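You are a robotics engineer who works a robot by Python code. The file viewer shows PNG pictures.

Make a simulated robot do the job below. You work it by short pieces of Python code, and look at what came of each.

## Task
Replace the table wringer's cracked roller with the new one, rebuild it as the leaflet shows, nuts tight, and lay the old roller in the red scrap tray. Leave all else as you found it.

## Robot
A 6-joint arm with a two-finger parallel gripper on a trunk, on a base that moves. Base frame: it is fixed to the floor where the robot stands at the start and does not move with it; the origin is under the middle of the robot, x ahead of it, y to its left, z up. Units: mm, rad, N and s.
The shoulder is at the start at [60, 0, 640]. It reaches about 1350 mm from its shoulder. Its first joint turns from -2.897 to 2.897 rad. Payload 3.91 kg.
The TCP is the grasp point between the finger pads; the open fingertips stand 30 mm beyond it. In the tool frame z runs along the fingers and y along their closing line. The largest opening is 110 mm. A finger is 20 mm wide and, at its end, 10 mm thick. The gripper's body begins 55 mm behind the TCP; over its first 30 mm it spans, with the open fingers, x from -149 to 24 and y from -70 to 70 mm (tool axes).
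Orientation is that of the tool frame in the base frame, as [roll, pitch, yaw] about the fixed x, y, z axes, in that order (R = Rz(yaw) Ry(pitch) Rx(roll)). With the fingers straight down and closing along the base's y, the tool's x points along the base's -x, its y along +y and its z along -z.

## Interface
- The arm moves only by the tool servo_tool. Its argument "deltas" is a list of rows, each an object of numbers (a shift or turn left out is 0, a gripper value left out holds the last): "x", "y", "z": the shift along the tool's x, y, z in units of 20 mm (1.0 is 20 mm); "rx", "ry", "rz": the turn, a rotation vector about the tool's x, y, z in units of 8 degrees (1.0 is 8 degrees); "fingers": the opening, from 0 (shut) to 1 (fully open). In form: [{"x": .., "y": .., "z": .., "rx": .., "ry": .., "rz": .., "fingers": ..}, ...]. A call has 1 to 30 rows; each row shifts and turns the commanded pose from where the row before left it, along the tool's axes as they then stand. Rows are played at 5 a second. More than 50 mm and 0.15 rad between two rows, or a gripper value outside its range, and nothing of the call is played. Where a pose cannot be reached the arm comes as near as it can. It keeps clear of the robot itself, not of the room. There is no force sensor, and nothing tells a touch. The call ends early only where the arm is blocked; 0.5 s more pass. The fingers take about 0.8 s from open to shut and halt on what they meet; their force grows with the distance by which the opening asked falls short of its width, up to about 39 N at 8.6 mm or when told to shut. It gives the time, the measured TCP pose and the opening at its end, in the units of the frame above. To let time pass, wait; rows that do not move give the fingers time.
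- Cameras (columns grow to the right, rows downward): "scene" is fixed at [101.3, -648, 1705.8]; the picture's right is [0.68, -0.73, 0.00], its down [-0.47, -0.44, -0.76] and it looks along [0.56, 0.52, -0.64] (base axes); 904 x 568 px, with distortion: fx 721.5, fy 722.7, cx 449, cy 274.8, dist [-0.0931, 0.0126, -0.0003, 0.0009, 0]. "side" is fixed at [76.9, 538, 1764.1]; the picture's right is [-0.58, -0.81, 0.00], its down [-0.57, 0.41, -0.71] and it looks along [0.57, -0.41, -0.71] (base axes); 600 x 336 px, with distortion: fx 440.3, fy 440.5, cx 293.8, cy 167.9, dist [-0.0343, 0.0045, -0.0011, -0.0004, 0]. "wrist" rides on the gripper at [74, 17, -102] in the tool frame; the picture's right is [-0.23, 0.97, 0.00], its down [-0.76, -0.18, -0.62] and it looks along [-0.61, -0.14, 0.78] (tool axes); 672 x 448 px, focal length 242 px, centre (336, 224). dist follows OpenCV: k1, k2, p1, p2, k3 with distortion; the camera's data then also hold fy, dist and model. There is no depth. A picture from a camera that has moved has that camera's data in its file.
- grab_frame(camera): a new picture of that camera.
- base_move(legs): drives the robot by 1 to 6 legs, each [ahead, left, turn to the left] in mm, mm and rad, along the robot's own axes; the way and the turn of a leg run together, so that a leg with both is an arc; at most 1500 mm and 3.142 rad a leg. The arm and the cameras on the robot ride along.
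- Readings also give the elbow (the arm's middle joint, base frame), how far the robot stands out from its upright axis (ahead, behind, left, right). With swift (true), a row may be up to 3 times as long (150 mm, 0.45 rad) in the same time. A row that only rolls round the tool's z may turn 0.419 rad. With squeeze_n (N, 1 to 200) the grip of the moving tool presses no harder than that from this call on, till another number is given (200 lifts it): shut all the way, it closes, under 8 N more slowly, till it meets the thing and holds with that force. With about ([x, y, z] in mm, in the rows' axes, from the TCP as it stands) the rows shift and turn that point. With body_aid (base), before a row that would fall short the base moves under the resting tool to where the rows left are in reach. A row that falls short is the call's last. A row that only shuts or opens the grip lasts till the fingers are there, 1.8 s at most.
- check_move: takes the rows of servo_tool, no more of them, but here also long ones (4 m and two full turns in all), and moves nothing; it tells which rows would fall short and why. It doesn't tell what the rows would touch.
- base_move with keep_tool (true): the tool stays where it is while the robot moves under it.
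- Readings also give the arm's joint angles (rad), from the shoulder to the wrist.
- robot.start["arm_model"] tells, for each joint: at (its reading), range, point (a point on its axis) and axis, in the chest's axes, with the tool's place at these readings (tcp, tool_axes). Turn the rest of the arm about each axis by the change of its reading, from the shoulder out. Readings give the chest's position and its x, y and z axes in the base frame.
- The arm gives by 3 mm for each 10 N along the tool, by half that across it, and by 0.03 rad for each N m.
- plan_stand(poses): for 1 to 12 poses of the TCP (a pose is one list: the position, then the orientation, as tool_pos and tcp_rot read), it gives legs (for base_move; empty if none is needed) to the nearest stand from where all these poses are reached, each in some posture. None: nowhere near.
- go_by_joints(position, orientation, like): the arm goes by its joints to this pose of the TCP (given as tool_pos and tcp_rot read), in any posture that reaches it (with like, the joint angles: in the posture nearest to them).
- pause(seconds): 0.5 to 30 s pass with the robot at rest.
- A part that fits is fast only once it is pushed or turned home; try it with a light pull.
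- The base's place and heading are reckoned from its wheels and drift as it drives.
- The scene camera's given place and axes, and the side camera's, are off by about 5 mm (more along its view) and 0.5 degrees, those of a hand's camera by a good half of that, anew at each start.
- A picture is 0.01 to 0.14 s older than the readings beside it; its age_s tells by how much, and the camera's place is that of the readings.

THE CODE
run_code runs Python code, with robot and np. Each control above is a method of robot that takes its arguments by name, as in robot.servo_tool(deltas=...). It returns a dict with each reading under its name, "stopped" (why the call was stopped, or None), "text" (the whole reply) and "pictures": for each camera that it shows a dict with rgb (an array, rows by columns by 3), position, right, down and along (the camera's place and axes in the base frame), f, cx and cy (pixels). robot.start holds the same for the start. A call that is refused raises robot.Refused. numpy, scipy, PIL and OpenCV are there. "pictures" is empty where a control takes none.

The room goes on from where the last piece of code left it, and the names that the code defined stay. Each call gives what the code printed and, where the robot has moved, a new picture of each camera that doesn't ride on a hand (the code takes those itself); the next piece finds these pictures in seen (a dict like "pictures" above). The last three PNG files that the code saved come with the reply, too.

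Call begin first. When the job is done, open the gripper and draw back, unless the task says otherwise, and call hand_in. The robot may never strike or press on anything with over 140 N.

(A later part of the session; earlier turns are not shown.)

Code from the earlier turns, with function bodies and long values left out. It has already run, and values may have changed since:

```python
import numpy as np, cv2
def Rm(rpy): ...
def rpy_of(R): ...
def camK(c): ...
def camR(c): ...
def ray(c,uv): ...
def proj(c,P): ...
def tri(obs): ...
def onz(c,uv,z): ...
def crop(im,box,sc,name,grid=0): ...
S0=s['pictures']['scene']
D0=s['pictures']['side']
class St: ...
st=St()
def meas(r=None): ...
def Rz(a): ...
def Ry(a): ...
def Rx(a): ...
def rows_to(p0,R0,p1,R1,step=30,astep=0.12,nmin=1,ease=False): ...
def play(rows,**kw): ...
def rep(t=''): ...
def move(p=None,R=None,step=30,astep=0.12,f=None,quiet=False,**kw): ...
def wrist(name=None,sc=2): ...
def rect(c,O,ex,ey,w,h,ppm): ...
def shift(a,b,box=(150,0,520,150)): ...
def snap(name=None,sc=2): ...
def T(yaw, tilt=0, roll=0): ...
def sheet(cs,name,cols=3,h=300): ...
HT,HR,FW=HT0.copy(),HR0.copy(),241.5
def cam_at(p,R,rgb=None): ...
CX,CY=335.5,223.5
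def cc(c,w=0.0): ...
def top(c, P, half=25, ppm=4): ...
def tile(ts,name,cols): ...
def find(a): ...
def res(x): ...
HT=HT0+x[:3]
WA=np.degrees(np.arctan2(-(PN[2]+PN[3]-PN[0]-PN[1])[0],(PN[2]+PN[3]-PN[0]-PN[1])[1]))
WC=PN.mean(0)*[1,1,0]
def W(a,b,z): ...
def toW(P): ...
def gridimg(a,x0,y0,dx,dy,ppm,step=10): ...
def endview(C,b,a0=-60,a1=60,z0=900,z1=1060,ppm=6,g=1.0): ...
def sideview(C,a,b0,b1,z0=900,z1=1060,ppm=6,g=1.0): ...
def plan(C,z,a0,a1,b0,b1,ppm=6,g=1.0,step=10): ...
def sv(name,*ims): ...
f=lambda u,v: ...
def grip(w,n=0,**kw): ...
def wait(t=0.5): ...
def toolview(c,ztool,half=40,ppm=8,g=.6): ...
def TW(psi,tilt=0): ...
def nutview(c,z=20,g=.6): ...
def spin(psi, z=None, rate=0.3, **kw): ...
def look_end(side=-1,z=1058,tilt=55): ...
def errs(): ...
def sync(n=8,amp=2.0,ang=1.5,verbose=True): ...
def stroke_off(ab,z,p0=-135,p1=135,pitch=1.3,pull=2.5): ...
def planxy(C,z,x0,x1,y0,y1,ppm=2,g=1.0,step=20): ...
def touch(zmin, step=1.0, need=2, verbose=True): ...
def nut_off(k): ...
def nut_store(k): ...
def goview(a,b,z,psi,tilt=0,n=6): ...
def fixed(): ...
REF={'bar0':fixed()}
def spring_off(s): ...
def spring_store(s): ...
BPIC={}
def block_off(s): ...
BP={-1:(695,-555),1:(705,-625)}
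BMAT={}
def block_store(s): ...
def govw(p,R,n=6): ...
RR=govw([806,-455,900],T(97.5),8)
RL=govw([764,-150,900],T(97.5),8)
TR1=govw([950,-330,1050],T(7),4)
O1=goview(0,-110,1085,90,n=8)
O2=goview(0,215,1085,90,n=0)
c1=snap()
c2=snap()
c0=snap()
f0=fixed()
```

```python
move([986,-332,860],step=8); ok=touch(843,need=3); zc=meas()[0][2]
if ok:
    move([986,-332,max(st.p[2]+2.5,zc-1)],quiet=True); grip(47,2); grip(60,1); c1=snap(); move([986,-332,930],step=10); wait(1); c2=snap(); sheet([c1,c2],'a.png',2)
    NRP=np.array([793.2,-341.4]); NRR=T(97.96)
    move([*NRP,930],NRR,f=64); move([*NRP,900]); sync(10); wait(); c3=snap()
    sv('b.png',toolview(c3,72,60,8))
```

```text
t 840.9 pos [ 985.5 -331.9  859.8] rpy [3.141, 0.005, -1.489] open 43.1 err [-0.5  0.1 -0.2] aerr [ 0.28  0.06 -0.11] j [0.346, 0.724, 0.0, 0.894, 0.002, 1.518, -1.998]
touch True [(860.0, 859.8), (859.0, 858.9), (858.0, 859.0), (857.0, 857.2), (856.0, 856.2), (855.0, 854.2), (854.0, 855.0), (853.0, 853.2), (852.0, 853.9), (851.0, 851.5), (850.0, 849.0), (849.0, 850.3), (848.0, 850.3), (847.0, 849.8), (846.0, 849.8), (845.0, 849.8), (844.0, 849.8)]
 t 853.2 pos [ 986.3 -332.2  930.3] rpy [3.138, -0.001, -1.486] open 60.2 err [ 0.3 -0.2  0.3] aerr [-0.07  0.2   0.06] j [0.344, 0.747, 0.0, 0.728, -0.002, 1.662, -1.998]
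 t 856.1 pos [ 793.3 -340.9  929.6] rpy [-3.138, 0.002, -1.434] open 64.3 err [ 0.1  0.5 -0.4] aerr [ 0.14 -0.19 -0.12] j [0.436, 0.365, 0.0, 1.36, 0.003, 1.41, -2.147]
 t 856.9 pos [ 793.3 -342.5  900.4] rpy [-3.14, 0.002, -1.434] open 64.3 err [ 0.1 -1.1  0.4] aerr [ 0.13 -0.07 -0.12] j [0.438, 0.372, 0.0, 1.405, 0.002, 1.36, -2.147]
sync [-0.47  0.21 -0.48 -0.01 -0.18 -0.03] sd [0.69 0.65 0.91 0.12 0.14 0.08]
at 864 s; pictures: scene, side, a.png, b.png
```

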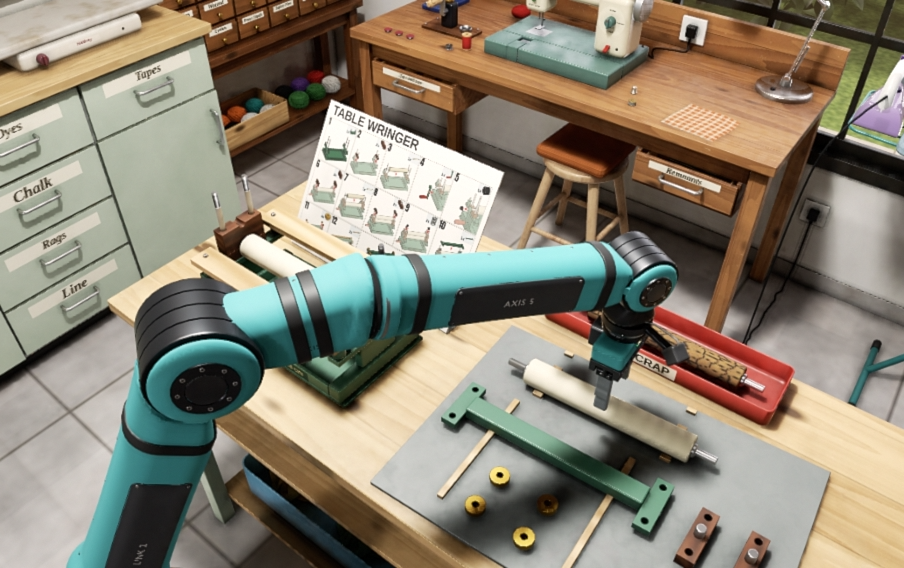

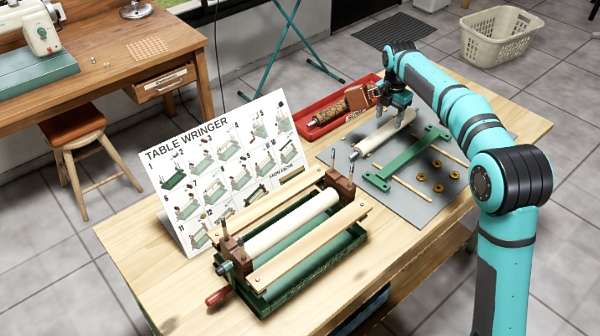

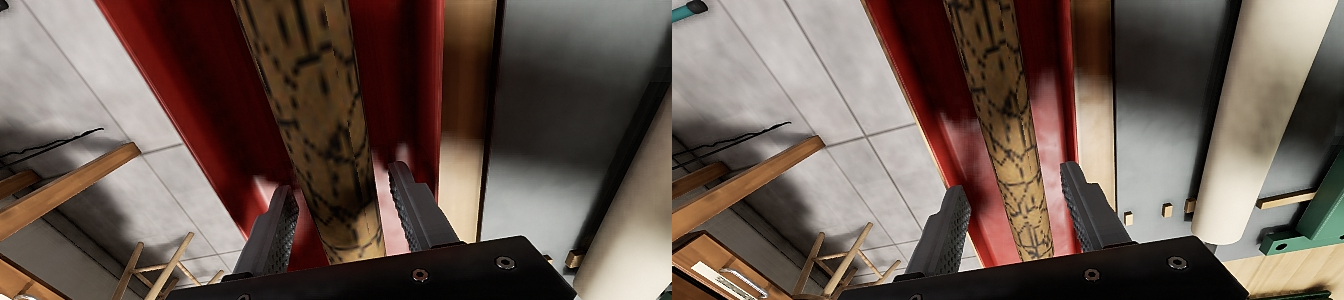

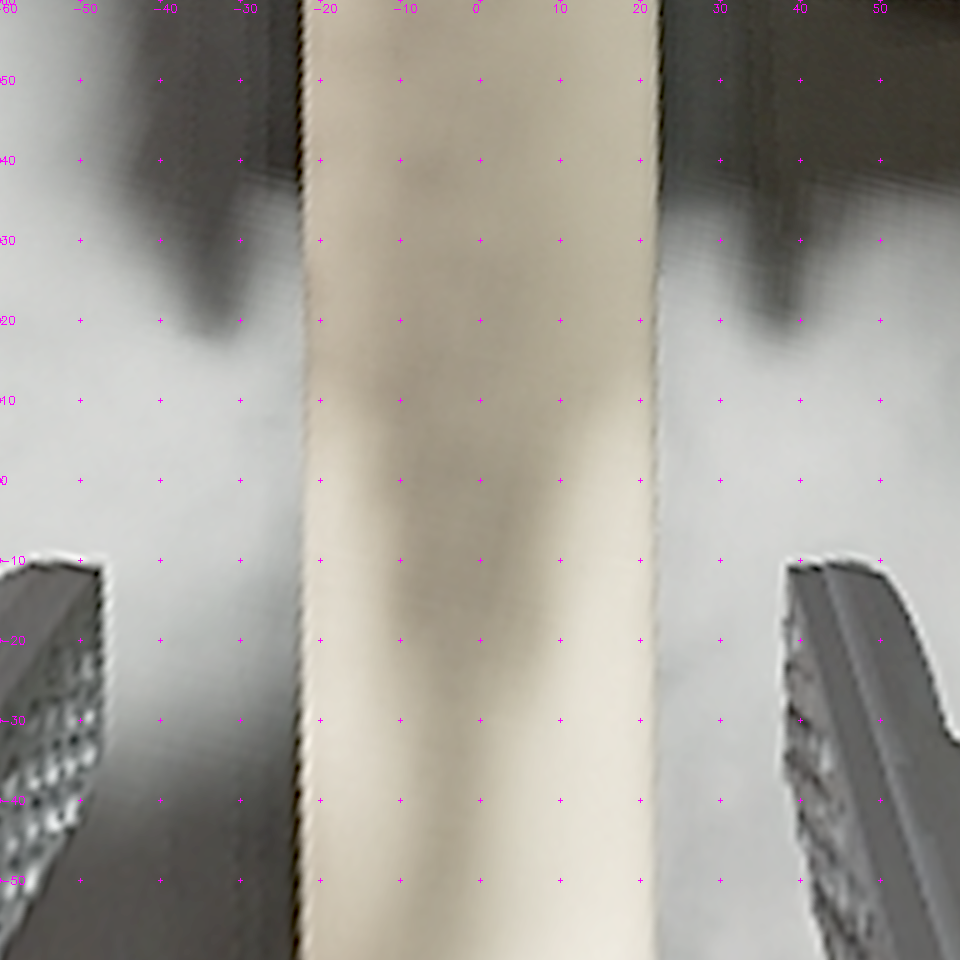

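```python
move([*NRP,852],step=8); print(grip(0,2)); rep(); move([*NRP,870],step=3); move([*NRP,950],step=15)
move([660,-335,1125],TW(90),step=20); move(W(0,0,1125),step=20); move(W(0,0,1090),step=10); sync(12)
move(W(-0.3,0,1020),step=10); move(W(-0.3,0,1000),step=4); wait(); fN=fixed(); c1=snap()
def cmp(f1,f2,name):
    bs=[('scene',(205,195,265,255)),('scene',(335,250,395,310)),('side',(210,215,255,260)),('side',(318,155,363,200))]
    tile([crop(f[k]['rgb'],b,360/(b[2]-b[0]),None,10) for f in (f1,f2) for k,b in bs],name,4)
cmp(REF['roll1000'],fN,'a.png'); sv('b.png',toolview(c1,24.5,60,8))
```

```text
t 865.2 pos [ 793.4 -342.3  851.6] rpy [-3.138, -0.002, -1.43] open 64.3 err [ 0.2 -0.9 -0.4] aerr [-0.08 -0.22  0.11] j [0.436, 0.384, 0.0, 1.473, 0.0, 1.276, -2.147]
43.5
 t 866.3 pos [ 795.4 -340.6  852. ] rpy [-3.14, -0.001, -1.432] open 43.5 err [2.2 0.8 0. ] aerr [-0.04 -0.1  -0.01] j [0.436, 0.386, 0.0, 1.471, 0.0, 1.279, -2.147]
 t 868.0 pos [ 793.5 -341.7  870.9] rpy [-3.139, -0.001, -1.432] open 43.4 err [ 0.3 -0.3  0.9] aerr [-0.04 -0.16 -0.01] j [0.436, 0.377, 0.0, 1.45, 0.002, 1.309, -2.147]
 t 869.7 pos [ 794.7 -340.9  949.7] rpy [-3.139, -0.001, -1.432] open 43.4 err [ 1.5  0.5 -0.3] aerr [-0.04 -0.16 -0.01] j [0.435, 0.365, 0.0, 1.323, 0.002, 1.449, -2.145]
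 t 872.6 pos [ 661.4 -334.1 1127. ] rpy [3.139, 0.002, -1.489] open 43.4 err [1.4 0.9 2. ] aerr [ 0.1   0.16 -0.07] j [0.508, 0.171, 0.0, 1.264, 0.002, 1.705, -2.161]
 t 878.9 pos [ 612.6  164.4 1126.1] rpy [3.141, 0.002, -1.487] open 43.4 err [0.84 0.3  1.1 ] aerr [0.11 0.04 0.05] j [-0.29, -0.024, 0.0, 1.497, 0.002, 1.667, -1.365]
 t 880.1 pos [ 612.4  165.5 1090.2] rpy [3.141, 0.001, -1.487] open 43.4 err [0.64 1.4  0.2 ] aerr [0.05 0.04 0.05] j [-0.291, -0.031, 0.0, 1.571, 0.0, 1.6, -1.363]
sync [ 0.16  0.64 -0.91 -0.07  0.23  0.03] sd [0.77 0.72 0.52 0.07 0.1  0.13]
 t 889.5 pos [ 612.2  164.6 1018. ] rpy [-3.14, -0.002, -1.493] open 43.4 err [ 0.73  0.53 -2.  ] aerr [-0.11 -0.1  -0.29] j [-0.291, -0.04, 0.0, 1.71, -0.005, 1.464, -1.358]
 t 890.9 pos [610.6 163.5 998.7] rpy [-3.14, -0.002, -1.493] open 43.4 err [-0.87 -0.57 -1.3 ] aerr [-0.11 -0.1  -0.29] j [-0.29, -0.04, 0.0, 1.747, -0.005, 1.429, -1.358]
at 891 s; pictures: scene, side, a.png, b.png
```

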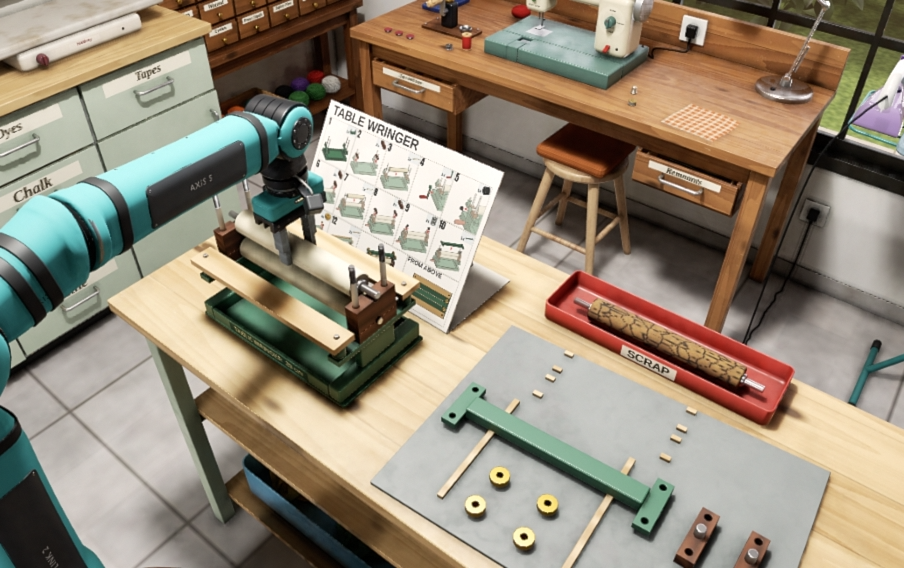

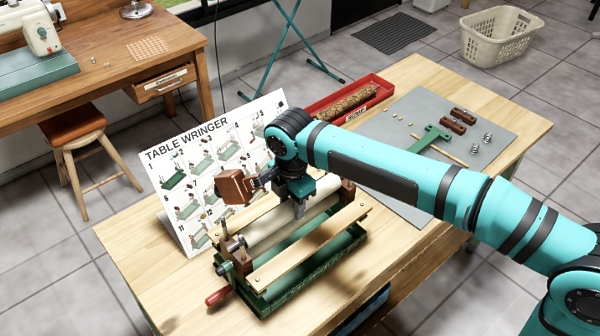

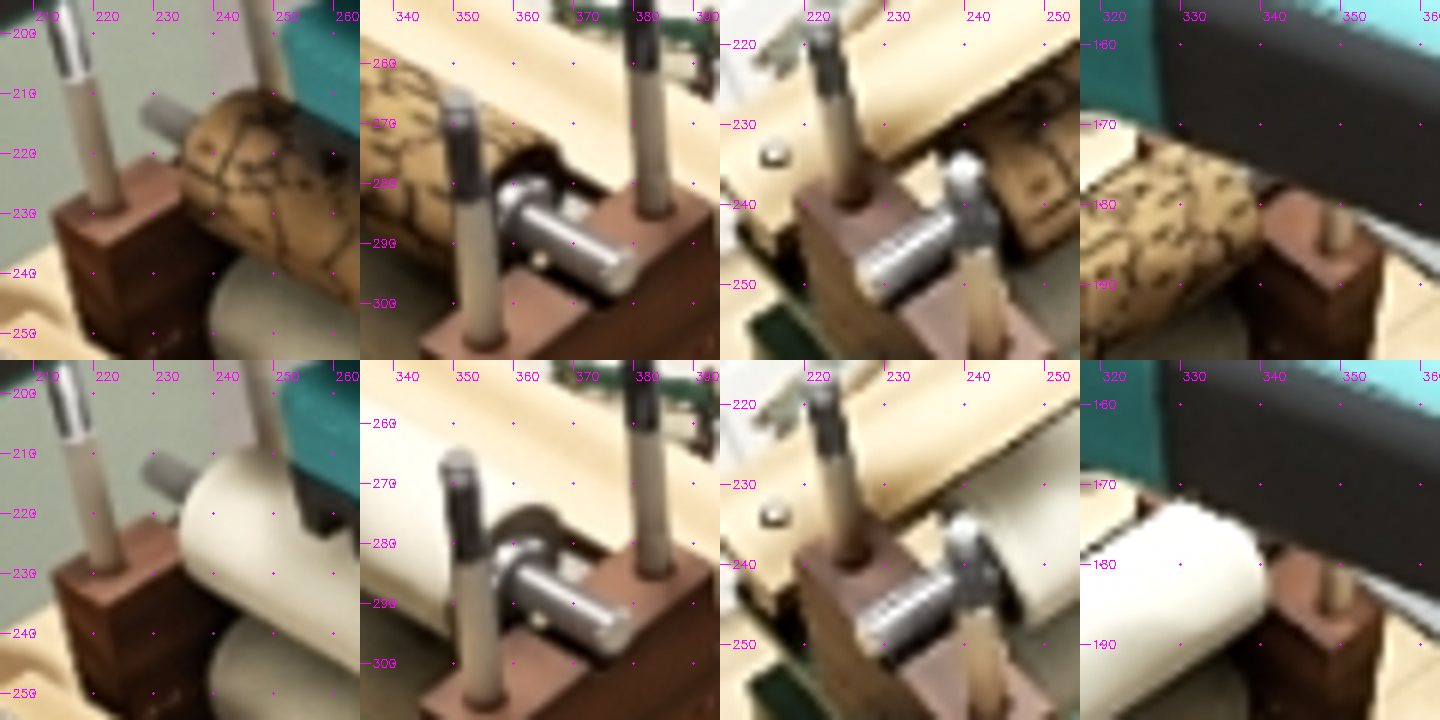

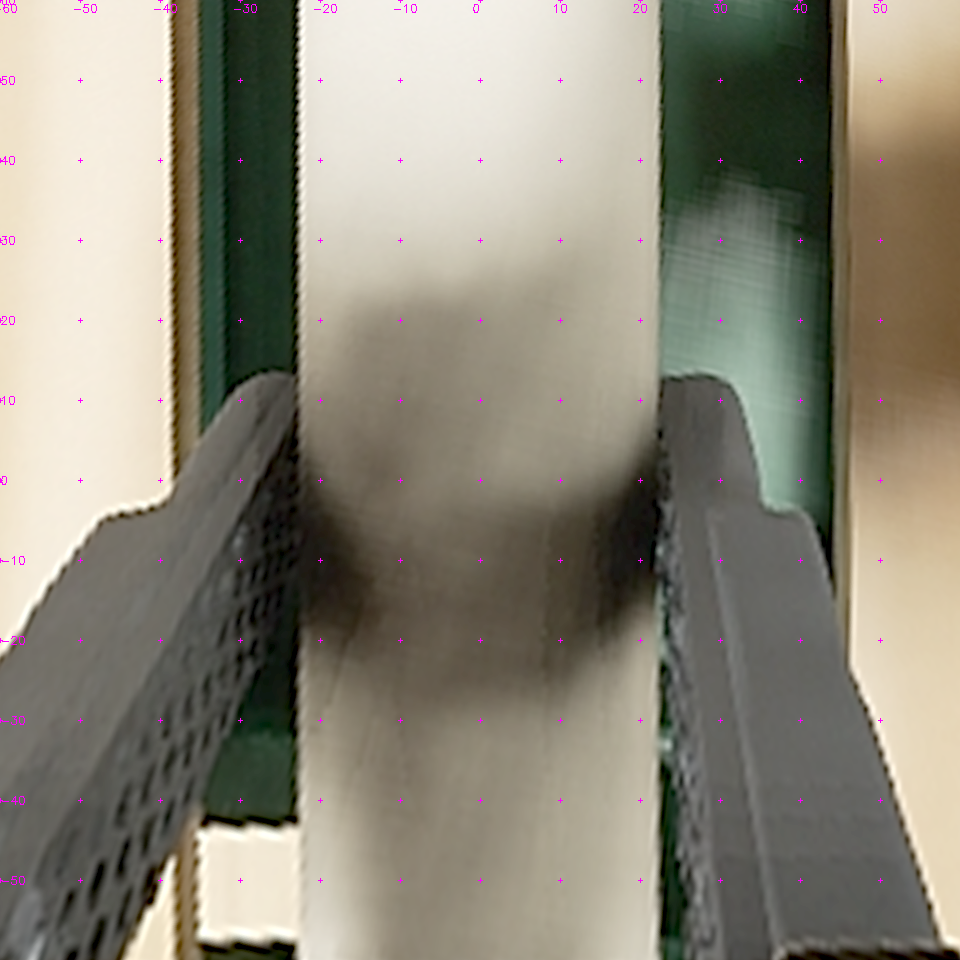

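```python
move(W(-0.2,-0.2,995),step=2); ok=touch(985,need=3); zc=meas()[0][2]; print(zc)
if ok and zc<991.5:
    move(W(-0.2,-0.2,989),quiet=True); grip(48,1); grip(70); move(W(0,0,1085),step=10); sync(6)
    O1=goview(0,-110,1085,90,n=0); O2=goview(0,215,1085,90,n=0)
    sv('a.png',plan(cc(O1,.2),965.5,-55,55,-190,-120,9,.6),plan(cc(O2,.2),965.5,-55,55,120,190,9,.6))
    cmp(REF['roll0'],fixed(),'b.png')
```

```text
t 892.6 pos [612.3 163.1 993.5] rpy [-3.14, -0.002, -1.493] open 43.4 err [ 0.72 -0.78 -1.5 ] aerr [-0.11 -0.1  -0.29] j [-0.291, -0.04, 0.0, 1.754, -0.005, 1.421, -1.358]
touch True [(995.0, 993.5), (994.0, 993.0), (993.0, 992.8), (992.0, 990.7), (991.0, 990.8), (990.0, 989.4), (989.0, 989.1), (988.0, 988.4), (987.0, 988.4), (986.0, 988.4), (985.0, 988.4)]
988.4
 t 901.4 pos [ 611.6  165.2 1085. ] rpy [-3.14, -0.005, -1.491] open 70.5 err [-0.16  1.1   0.  ] aerr [-0.28 -0.11 -0.18] j [-0.291, -0.035, 0.0, 1.585, -0.002, 1.588, -1.36]
sync [-0.33 -0.48 -0.2  -0.07  0.01 -0.  ] sd [0.37 0.59 0.95 0.09 0.08 0.17]
at 910 s; pictures: scene, side, a.png, b.png
```

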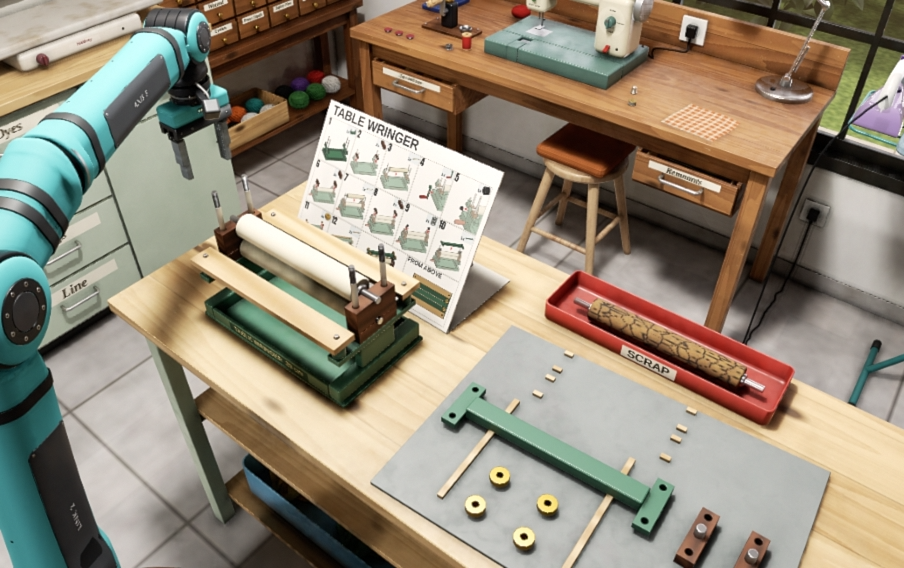

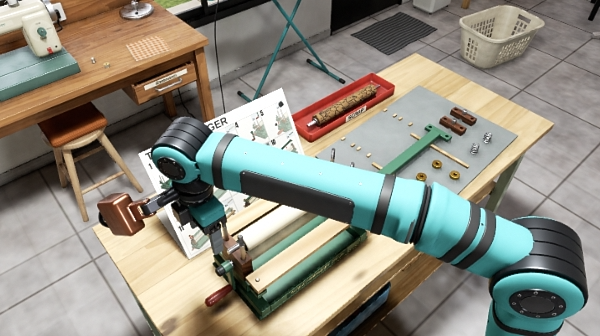

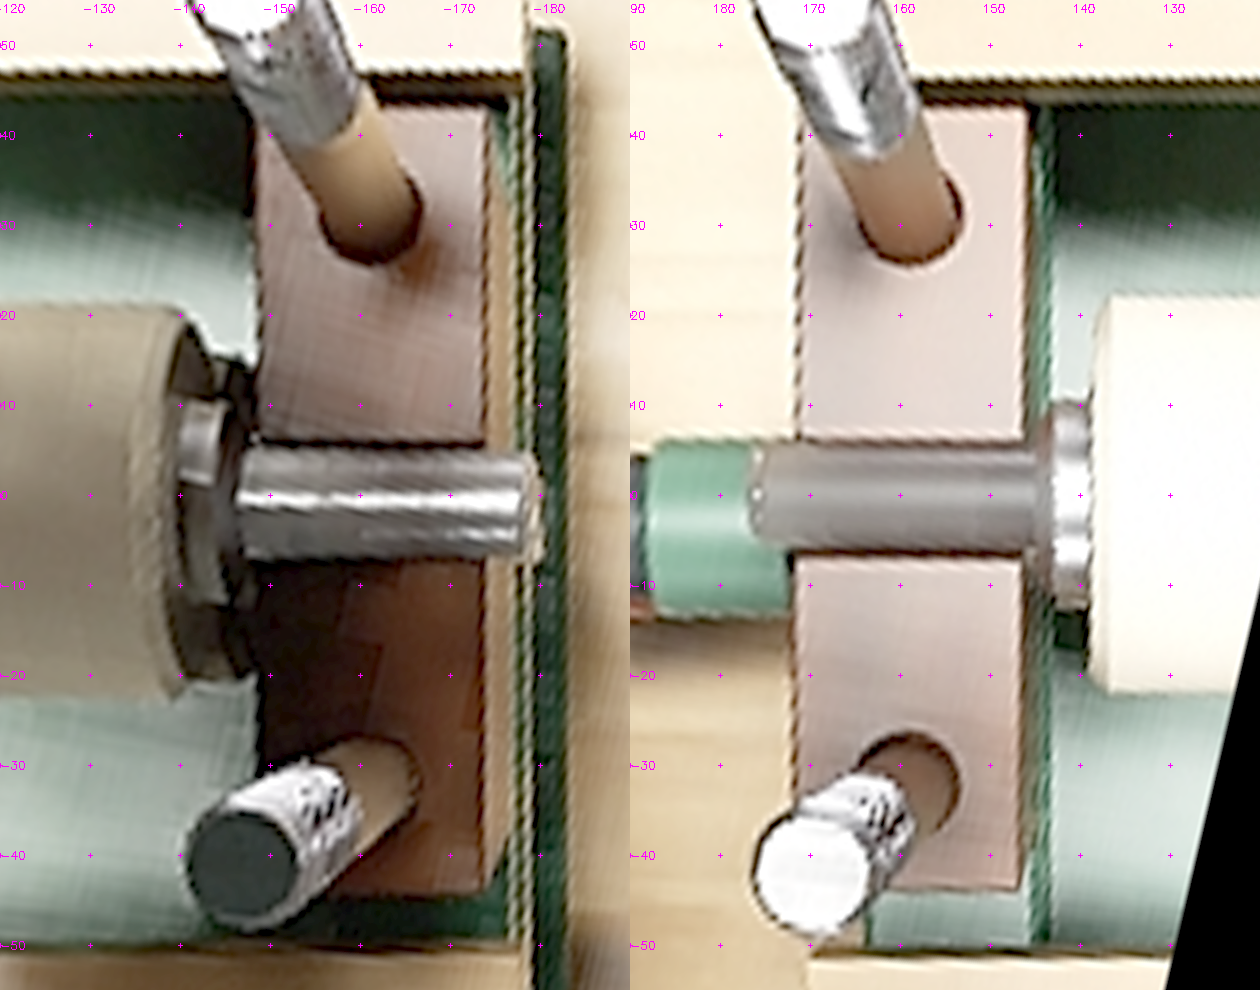

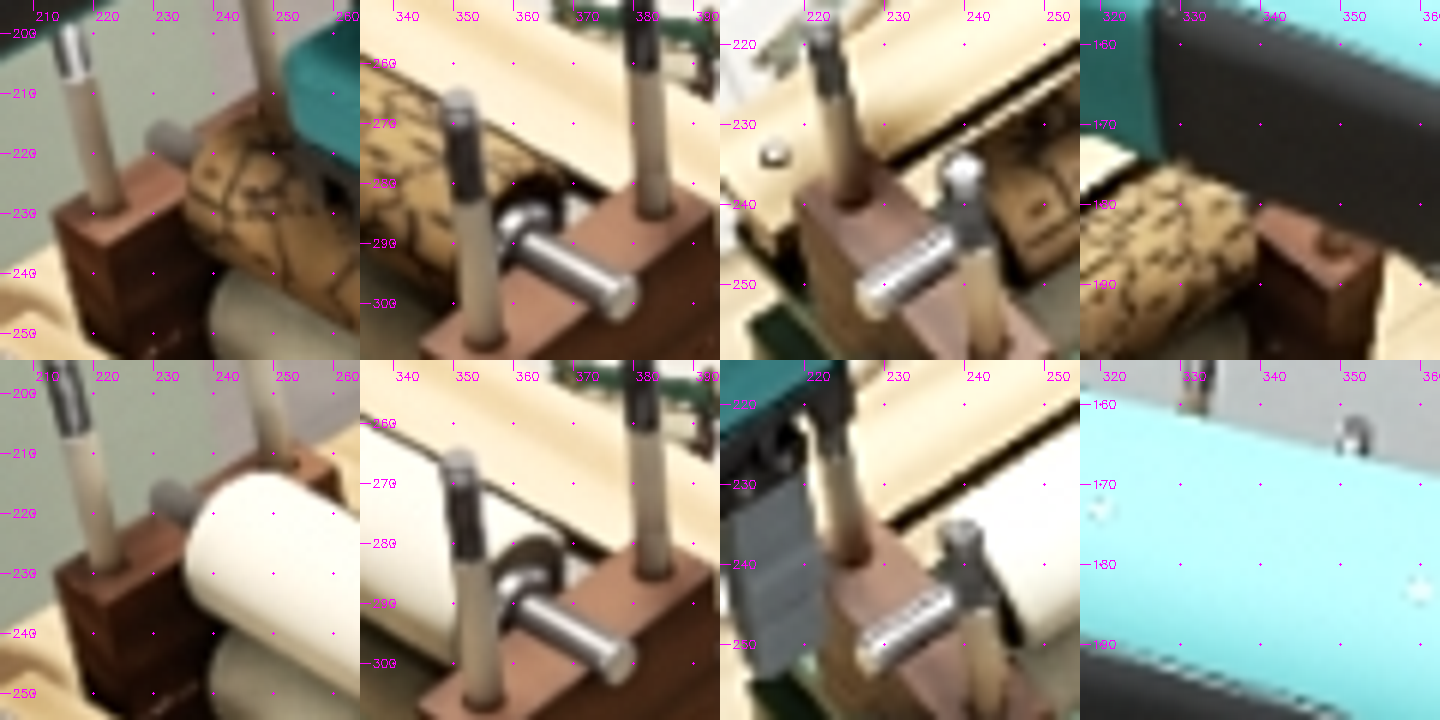

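```python
from scipy.optimize import minimize
C0=lambda c: cam_at(np.zeros(3),np.eye(3),c['rgb'])
def prep(c):
    g=cv2.cvtColor(c['rgb'],cv2.COLOR_RGB2GRAY).astype('f4'); g=np.log(g+12); 
    return cv2.GaussianBlur(g,(0,0),0.8)-cv2.GaussianBlur(g,(0,0),4)
from scipy.ndimage import map_coordinates
def align(cr,cn,P,free=(0,1,2),x0=None,yaw=False):
    # P: points (tool frame of ref picture) on a rigid thing; returns its shift in the tool frame in the new picture
    A,B=prep(cr),prep(cn); Cm=C0(cr); M=camR(Cm)
    def uv(P): Q=(P-HT)@M.T; return Q[:,0]/Q[:,2]*FW+CX,Q[:,1]/Q[:,2]*FW+CY
    u,v=uv(P); a=map_coordinates(A,[v,u],order=1); a=(a-a.mean())/a.std()
    base=np.zeros(3) if x0 is None else np.array(x0,float)
    def cost(d):
        D=base.copy(); D[list(free)]=d[:len(free)]
        Q=P@Rz(d[-1]).T if yaw else P
        u,v=uv(Q+D); b=map_coordinates(B,[v,u],order=1); return -np.mean(a*(b-b.mean()))/b.std()
    best=None
    for sx in (-3,-1.5,0,1.5,3):
        for sy in (-1.5,0,1.5):
            d0=np.r_[(base+[sx,sy,0])[list(free)],[0] if yaw else []]; c=cost(d0)
            if best is None or c<best[0]: best=(c,d0)
    d0=best[1]; r=minimize(cost,d0,method='Nelder-Mead',options=dict(xatol=.01,fatol=1e-5,initial_simplex=np.vstack([d0,d0+np.eye(len(d0))*.7])))
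    return r.x,round(-r.fun,2)
def patch(x0,x1,y0,y1,z,s=0.5):
    X,Y=np.meshgrid(np.arange(x0,x1,s),np.arange(y0,y1,s)); return np.c_[X.ravel(),Y.ravel(),np.full(X.size,z)]
def wpatch(c,a0,a1,b0,b1,z,s=0.7):
    P=patch(a0,a1,b0,b1,z,s); P=WC+P@Rz(WA).T; return (P-c['cp'])@c['cR']
def block_pick(s):
    x,y=BP[s]
    move([st.p[0],st.p[1],1120],step=30,quiet=True)
    move([620,-300,1120],T(WA+90),step=40,f=104,quiet=True); move([x,y,1000],step=40,quiet=True); move([x,y,890],step=30,quiet=True); sync(8); wait(); c0=snap()
    move([x,y,838.5],step=8); wait(); c1=snap()
    print('open vs released',align(BMAT[s][1],c1,patch(-15,15,-40,40,11)))
    print(grip(0,2)); c2=snap(); move([x,y,860],step=4); wait(); c3=snap()
    print('in hand vs ref',align(BPIC[s][-1],c3,patch(-11,14,-40,40,11)),align(BMAT[s][0],c3,patch(-11,14,-40,40,11)))
    sv('a.png',toolview(BPIC[s][-1],11,50,7,.5),toolview(c3,11,50,7,.5))
    return c3
cb=block_pick(-1)
```

```text
sync [-0.34  1.28  0.15  0.21 -0.28 -0.1 ] sd [0.83 1.03 0.4  0.11 0.09 0.08]
 t 926.3 pos [ 695.3 -554.8  837.8] rpy [3.137, 0.0, -1.488] open 103.3 err [ 0.3  0.2 -0.7] aerr [-0.02  0.26 -0.01] j [0.719, 0.45, 0.0, 1.398, -0.002, 1.29, -2.372]
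open vs released (array([-0.86,  0.97, -1.46]), np.float64(0.93))
86.9
 t 929.4 pos [ 694.8 -554.8  859.2] rpy [3.137, 0.002, -1.487] open 86.9 err [-0.2  0.2 -0.8] aerr [0.09 0.27 0.05] j [0.721, 0.443, 0.0, 1.368, 0.0, 1.328, -2.374]
in hand vs ref (array([-1.27,  0.16, -1.65]), np.float64(0.16)) (array([-0.82,  0.1 , -1.68]), np.float64(0.89))
at 930 s; pictures: scene, side, a.png
```

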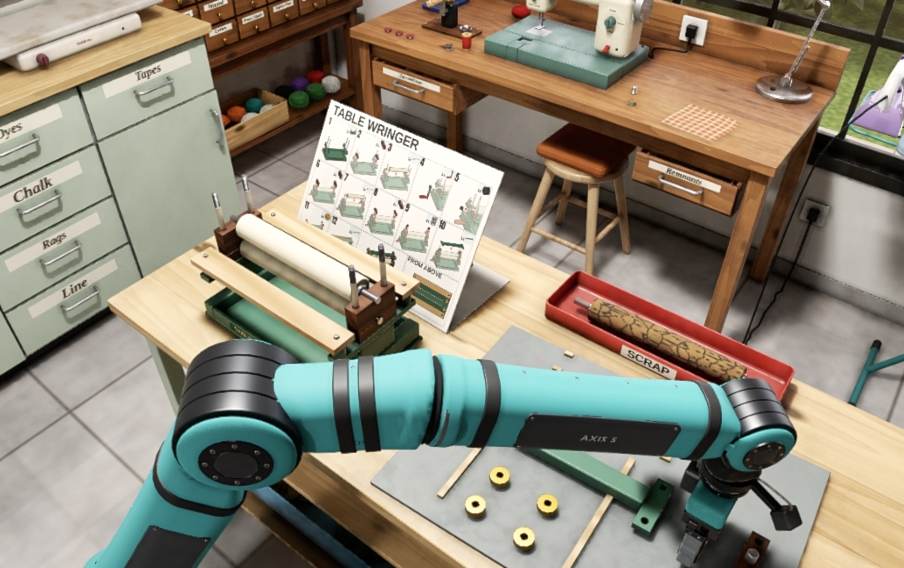

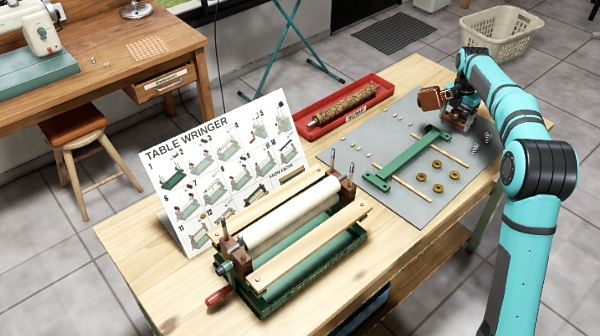

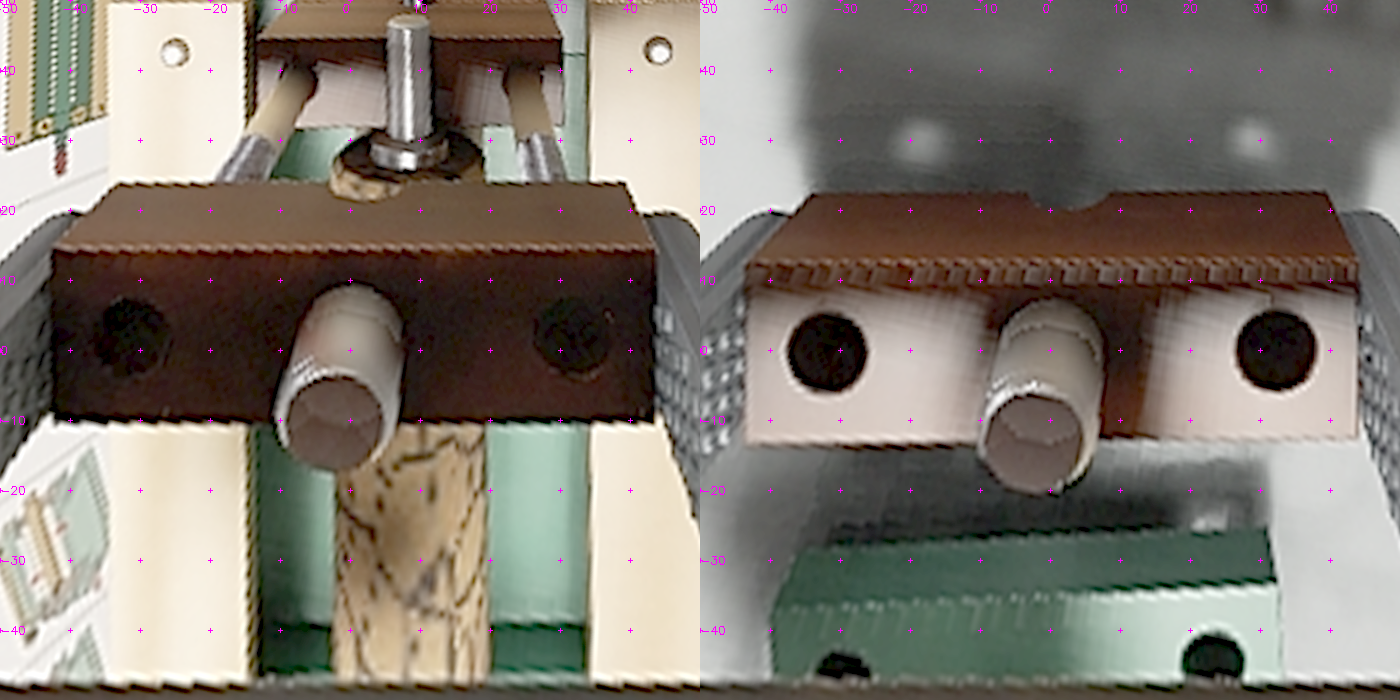

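```python
def bgpts(c,s):
    if s<0:
        return np.vstack([wpatch(c,50,100,-183,-140,936),wpatch(c,-100,-50,-183,-140,936),wpatch(c,-46,46,-178,-152,965.5)])
    return np.vstack([wpatch(c,50,100,130,180,936),wpatch(c,-100,-50,130,180,936),wpatch(c,24,46,142,160,965.5),wpatch(c,-46,-24,142,160,965.5)])
def block_align(s,db):
    b=159.6*s; ref=BPIC[s][-2]
    move([st.p[0],st.p[1],950],step=20,quiet=True); move([620,-330,1125],step=35,quiet=True); move(W(0,b,1125),TW(90),step=35,quiet=True); move(W(0,b,1095),step=10,quiet=True); sync(10)
    move(W(0,b,1082),step=5,quiet=True)
    return servo_block(s,db)
def servo_block(s,db,n=4):
    ref=BPIC[s][-2]
    for i in range(n):
        wait(); c=snap(); d,q=align(ref,c,bgpts(ref,s),yaw=True); e=d[:2]-db[:2]
        print('bg',d,q,'to fix',e, toW(st.p))
        if np.abs(e).max()<0.25 and abs(d[3])<0.3: break
        move(st.p+st.R@np.r_[e,0],st.R@Rz(d[3]) if abs(d[3])>0.25 else st.R,quiet=True)
    sv('a.png',toolview(ref,11,50,7,.5),toolview(c,11,50,7,.5)); return c
db=np.array([-0.82,0.1,-1.68])
c=block_align(-1,db)
print(align(BPIC[-1][-2],c,patch(-11,14,-40,40,11)))
```

```text
sync [ 0.43 -0.35 -2.37 -0.17  0.15  0.08] sd [1.04 0.83 0.57 0.06 0.26 0.06]
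bg [-0.1  -0.84  1.15  0.29] 0.93 to fix [ 0.72 -0.94] [  -0.  -159.6 1082. ]
bg [-0.87  0.41  0.72 -0.22] 0.93 to fix [-0.05  0.31] [   0.94 -160.32 1082.  ]
bg [-0.64 -0.24  0.97 -0.21] 0.94 to fix [ 0.18 -0.34] [   0.63 -160.27 1082.  ]
bg [-0.65 -0.25  0.94 -0.22] 0.94 to fix [ 0.17 -0.35] [   0.97 -160.45 1082.  ]
(array([-1.65,  0.07, -0.69]), np.float64(0.95))
at 949 s; pictures: scene, side, a.png
```

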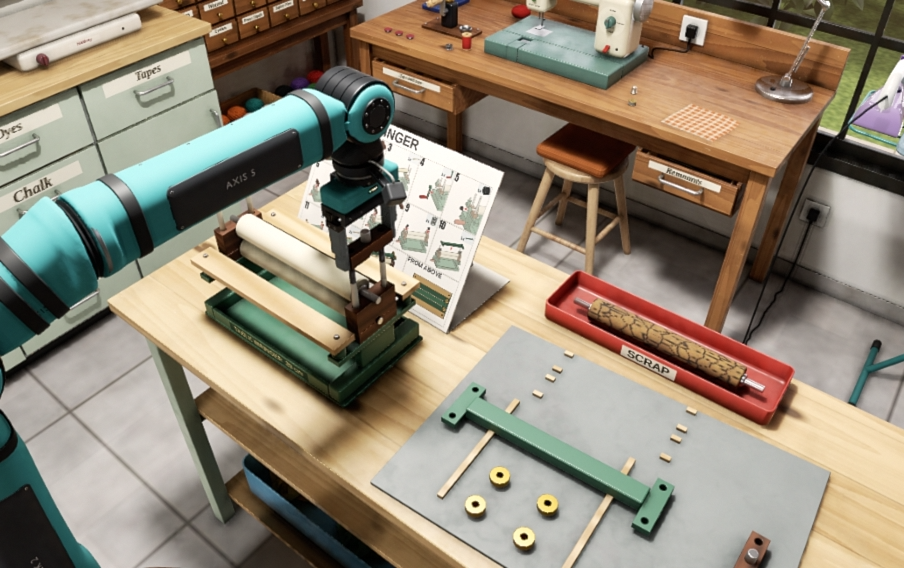

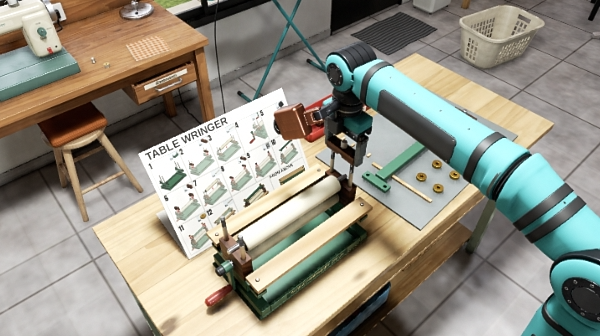

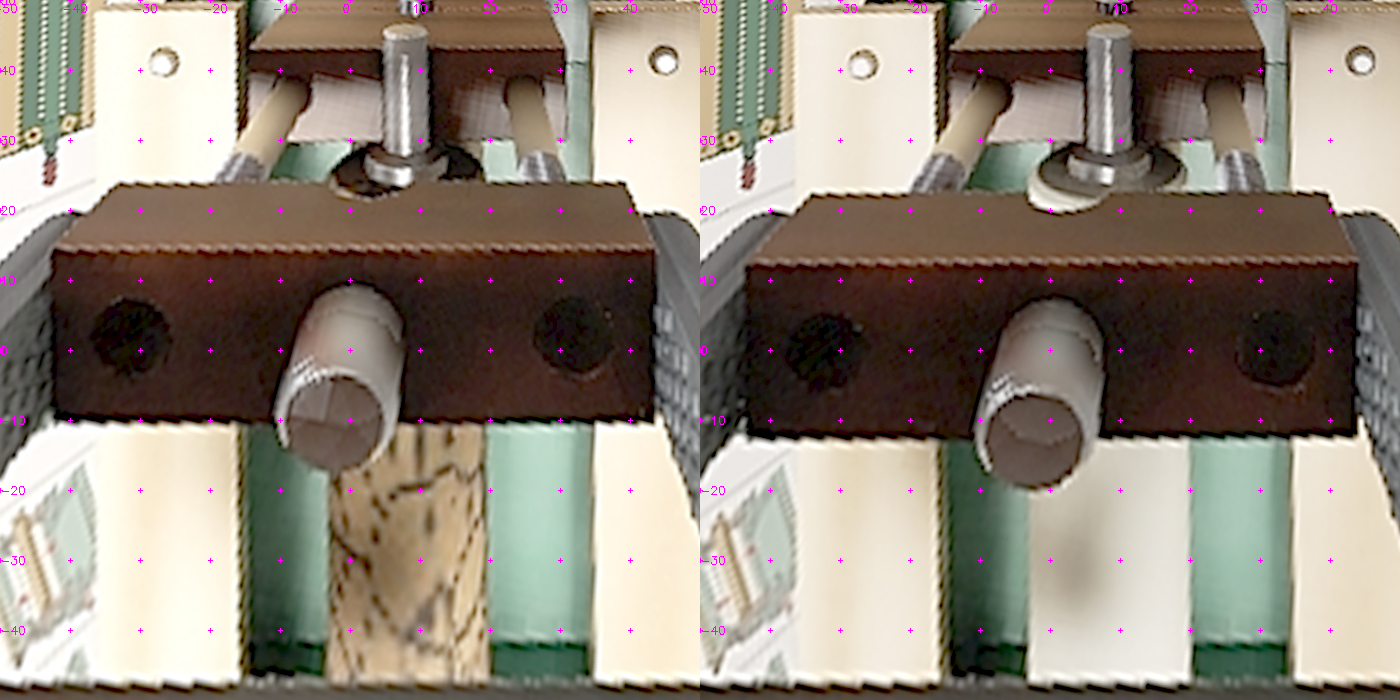

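```python
def descend(z1,step=2.0,lag=3.2):
    log=[]
    while st.p[2]>z1+1e-6:
        move([st.p[0],st.p[1],max(z1,st.p[2]-step)],quiet=True); e=errs(); log.append((round(float(st.p[2]),1),round(float(e[2]),1)))
        if e[2]>lag: print('lagging',log[-6:],e); return False
    print('down',log); return True
move(st.p+st.R@[0.5,-0.2,0],quiet=True)
ok=descend(1060,1.5); c1=snap()
if ok: ok=descend(1002,2.5)
c2=snap(); sheet([c1,c2],'a.png',2); rep()
```

```text
down [(1080.5, 0.7), (1079.0, -0.7), (1077.5, -0.2), (1076.0, 0.6), (1074.5, -1.9), (1073.0, 1.6), (1071.5, -0.5), (1070.0, 0.6), (1068.5, 0.4), (1067.0, 0.7), (1065.5, 0.0), (1064.0, 1.4), (1062.5, 0.3), (1061.0, 1.2), (1060.0, 1.3)]
lagging [(1052.5, 0.6), (1050.0, -0.7), (1047.5, 0.8), (1045.0, 0.9), (1042.5, 2.1), (1040.0, 4.6)] [-0.02 -0.15  4.6  -0.01  0.09 -0.06]
 t 960.8 pos [ 626.6    3.5 1044.6] rpy [3.14, 0.0, -1.494] open 86.9 err [-0.02 -0.15  4.6 ] aerr [-0.01  0.09 -0.06] j [-0.007, -0.052, 0.0, 1.676, 0.0, 1.518, -1.642]
at 961 s; pictures: scene, side, a.png
```

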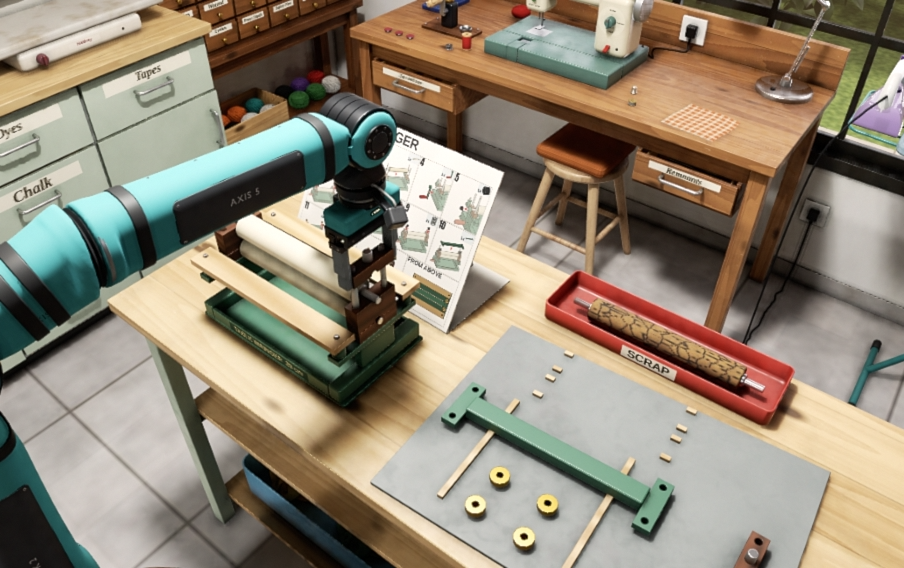

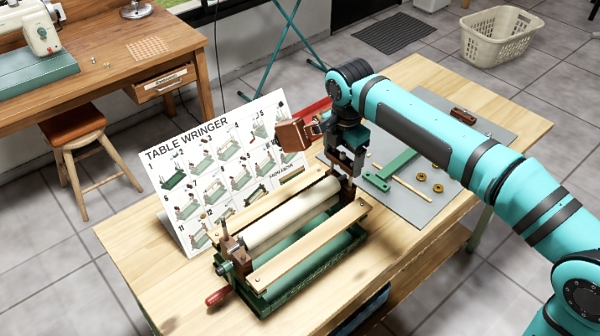

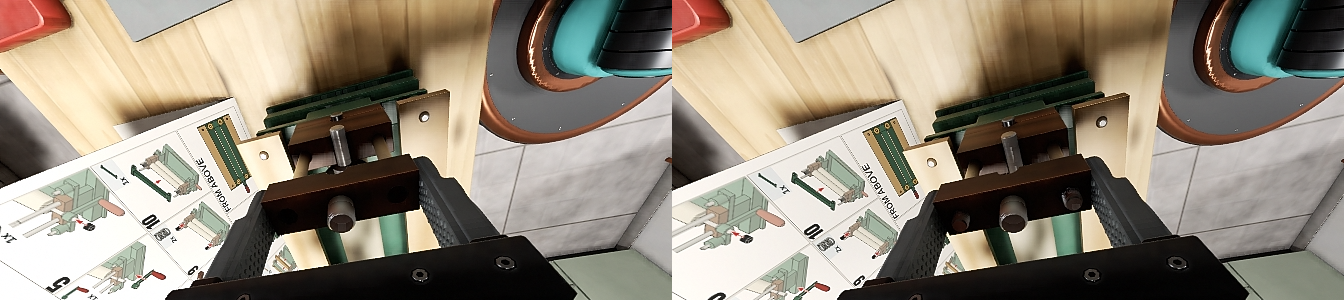

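```python
move(st.p+[0,0,7]); wait(); c=snap(); ref=BPIC[-1][4]
P=bgpts(ref,-1)
print('bg',align(ref,c,P,x0=(0,0,8),yaw=True),'block',align(ref,c,patch(-11,14,-40,40,11)))
sv('a.png',toolview(ref,11,50,7,.45),toolview(c,11,50,7,.45))
```

```text
t 961.3 pos [ 626.7    3.5 1044.7] rpy [3.136, -0.002, -1.492] open 86.9 err [ 0.08 -0.15 -2.3 ] aerr [-0.14  0.31  0.05] j [-0.007, -0.052, 0.0, 1.676, 0.0, 1.52, -1.644]
bg (array([-1.22,  0.28,  5.94, -0.07]), np.float64(0.82)) block (array([-1.04,  0.59, -1.32]), np.float64(0.74))
at 962 s; pictures: scene, side, a.png
```

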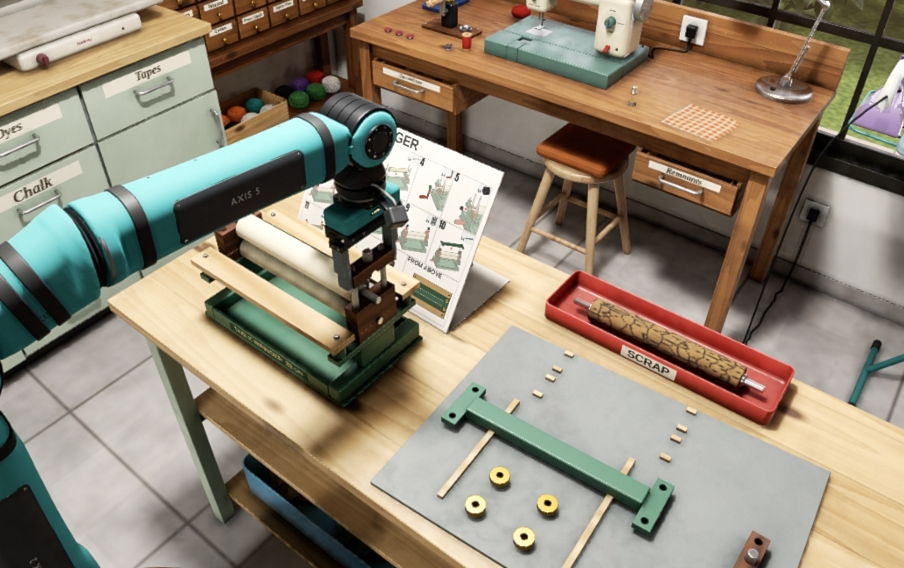

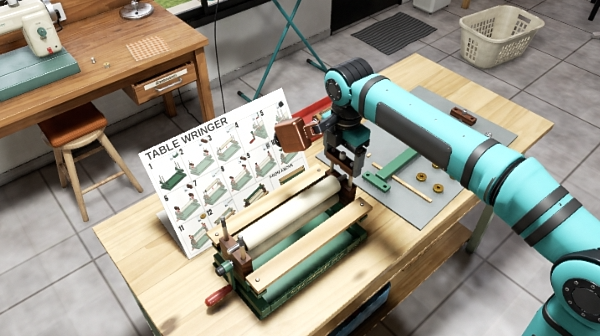

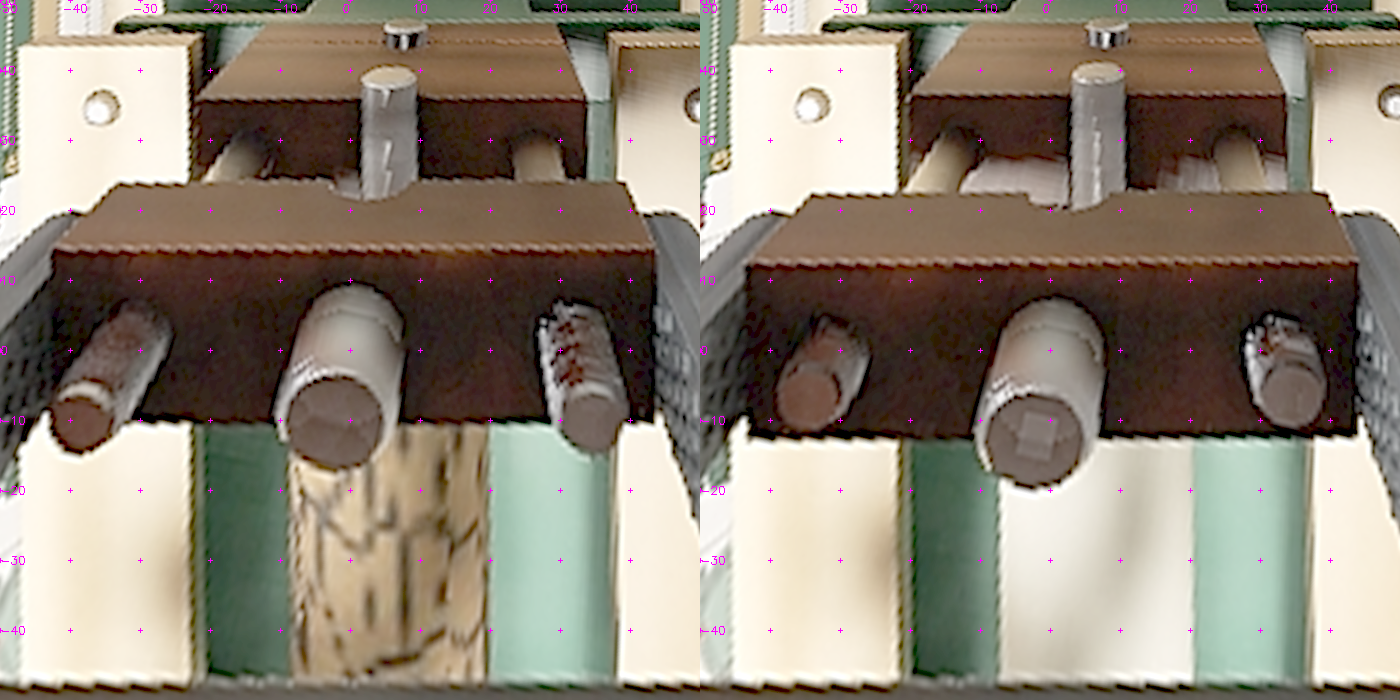

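```python
def wiggle(zc,press=2.5,rads=(0.9,1.6),drop=1.6,yaws=(0,)):
    p0=st.p.copy(); R0=st.R.copy(); p0[2]=zc-press
    move(p0,quiet=True); z0=meas()[0][2]
    if z0<zc-drop: print('went at once',z0); return True
    for r in rads:
      for yw in yaws:
        for ang in (180,225,270,315,0,45,90,135):
            d=R0@[r*np.cos(np.radians(ang)),r*np.sin(np.radians(ang)),0]
            move(p0+d,Rz(yw)@R0,quiet=True); z=meas()[0][2]
            if z<z0-drop: print('dropped at',r,ang,yw,z0,z); return True
    move(p0,R0,quiet=True); print('no drop',z0,meas()[0][2]); return False
ok=wiggle(1044.6,press=3.5); rep()
if ok: ok=descend(1002,2.5)
c=snap(); sv('a.png',toolview(c,11,50,7,.45))
```

```text
no drop 1044.6 1044.6
 t 968.3 pos [ 626.6    3.6 1044.6] rpy [3.138, -0.003, -1.493] open 86.9 err [-0.02 -0.05  3.5 ] aerr [-0.19  0.19 -0.  ] j [-0.009, -0.054, 0.0, 1.677, -0.002, 1.517, -1.641]
at 968 s; pictures: scene, side, a.png
```

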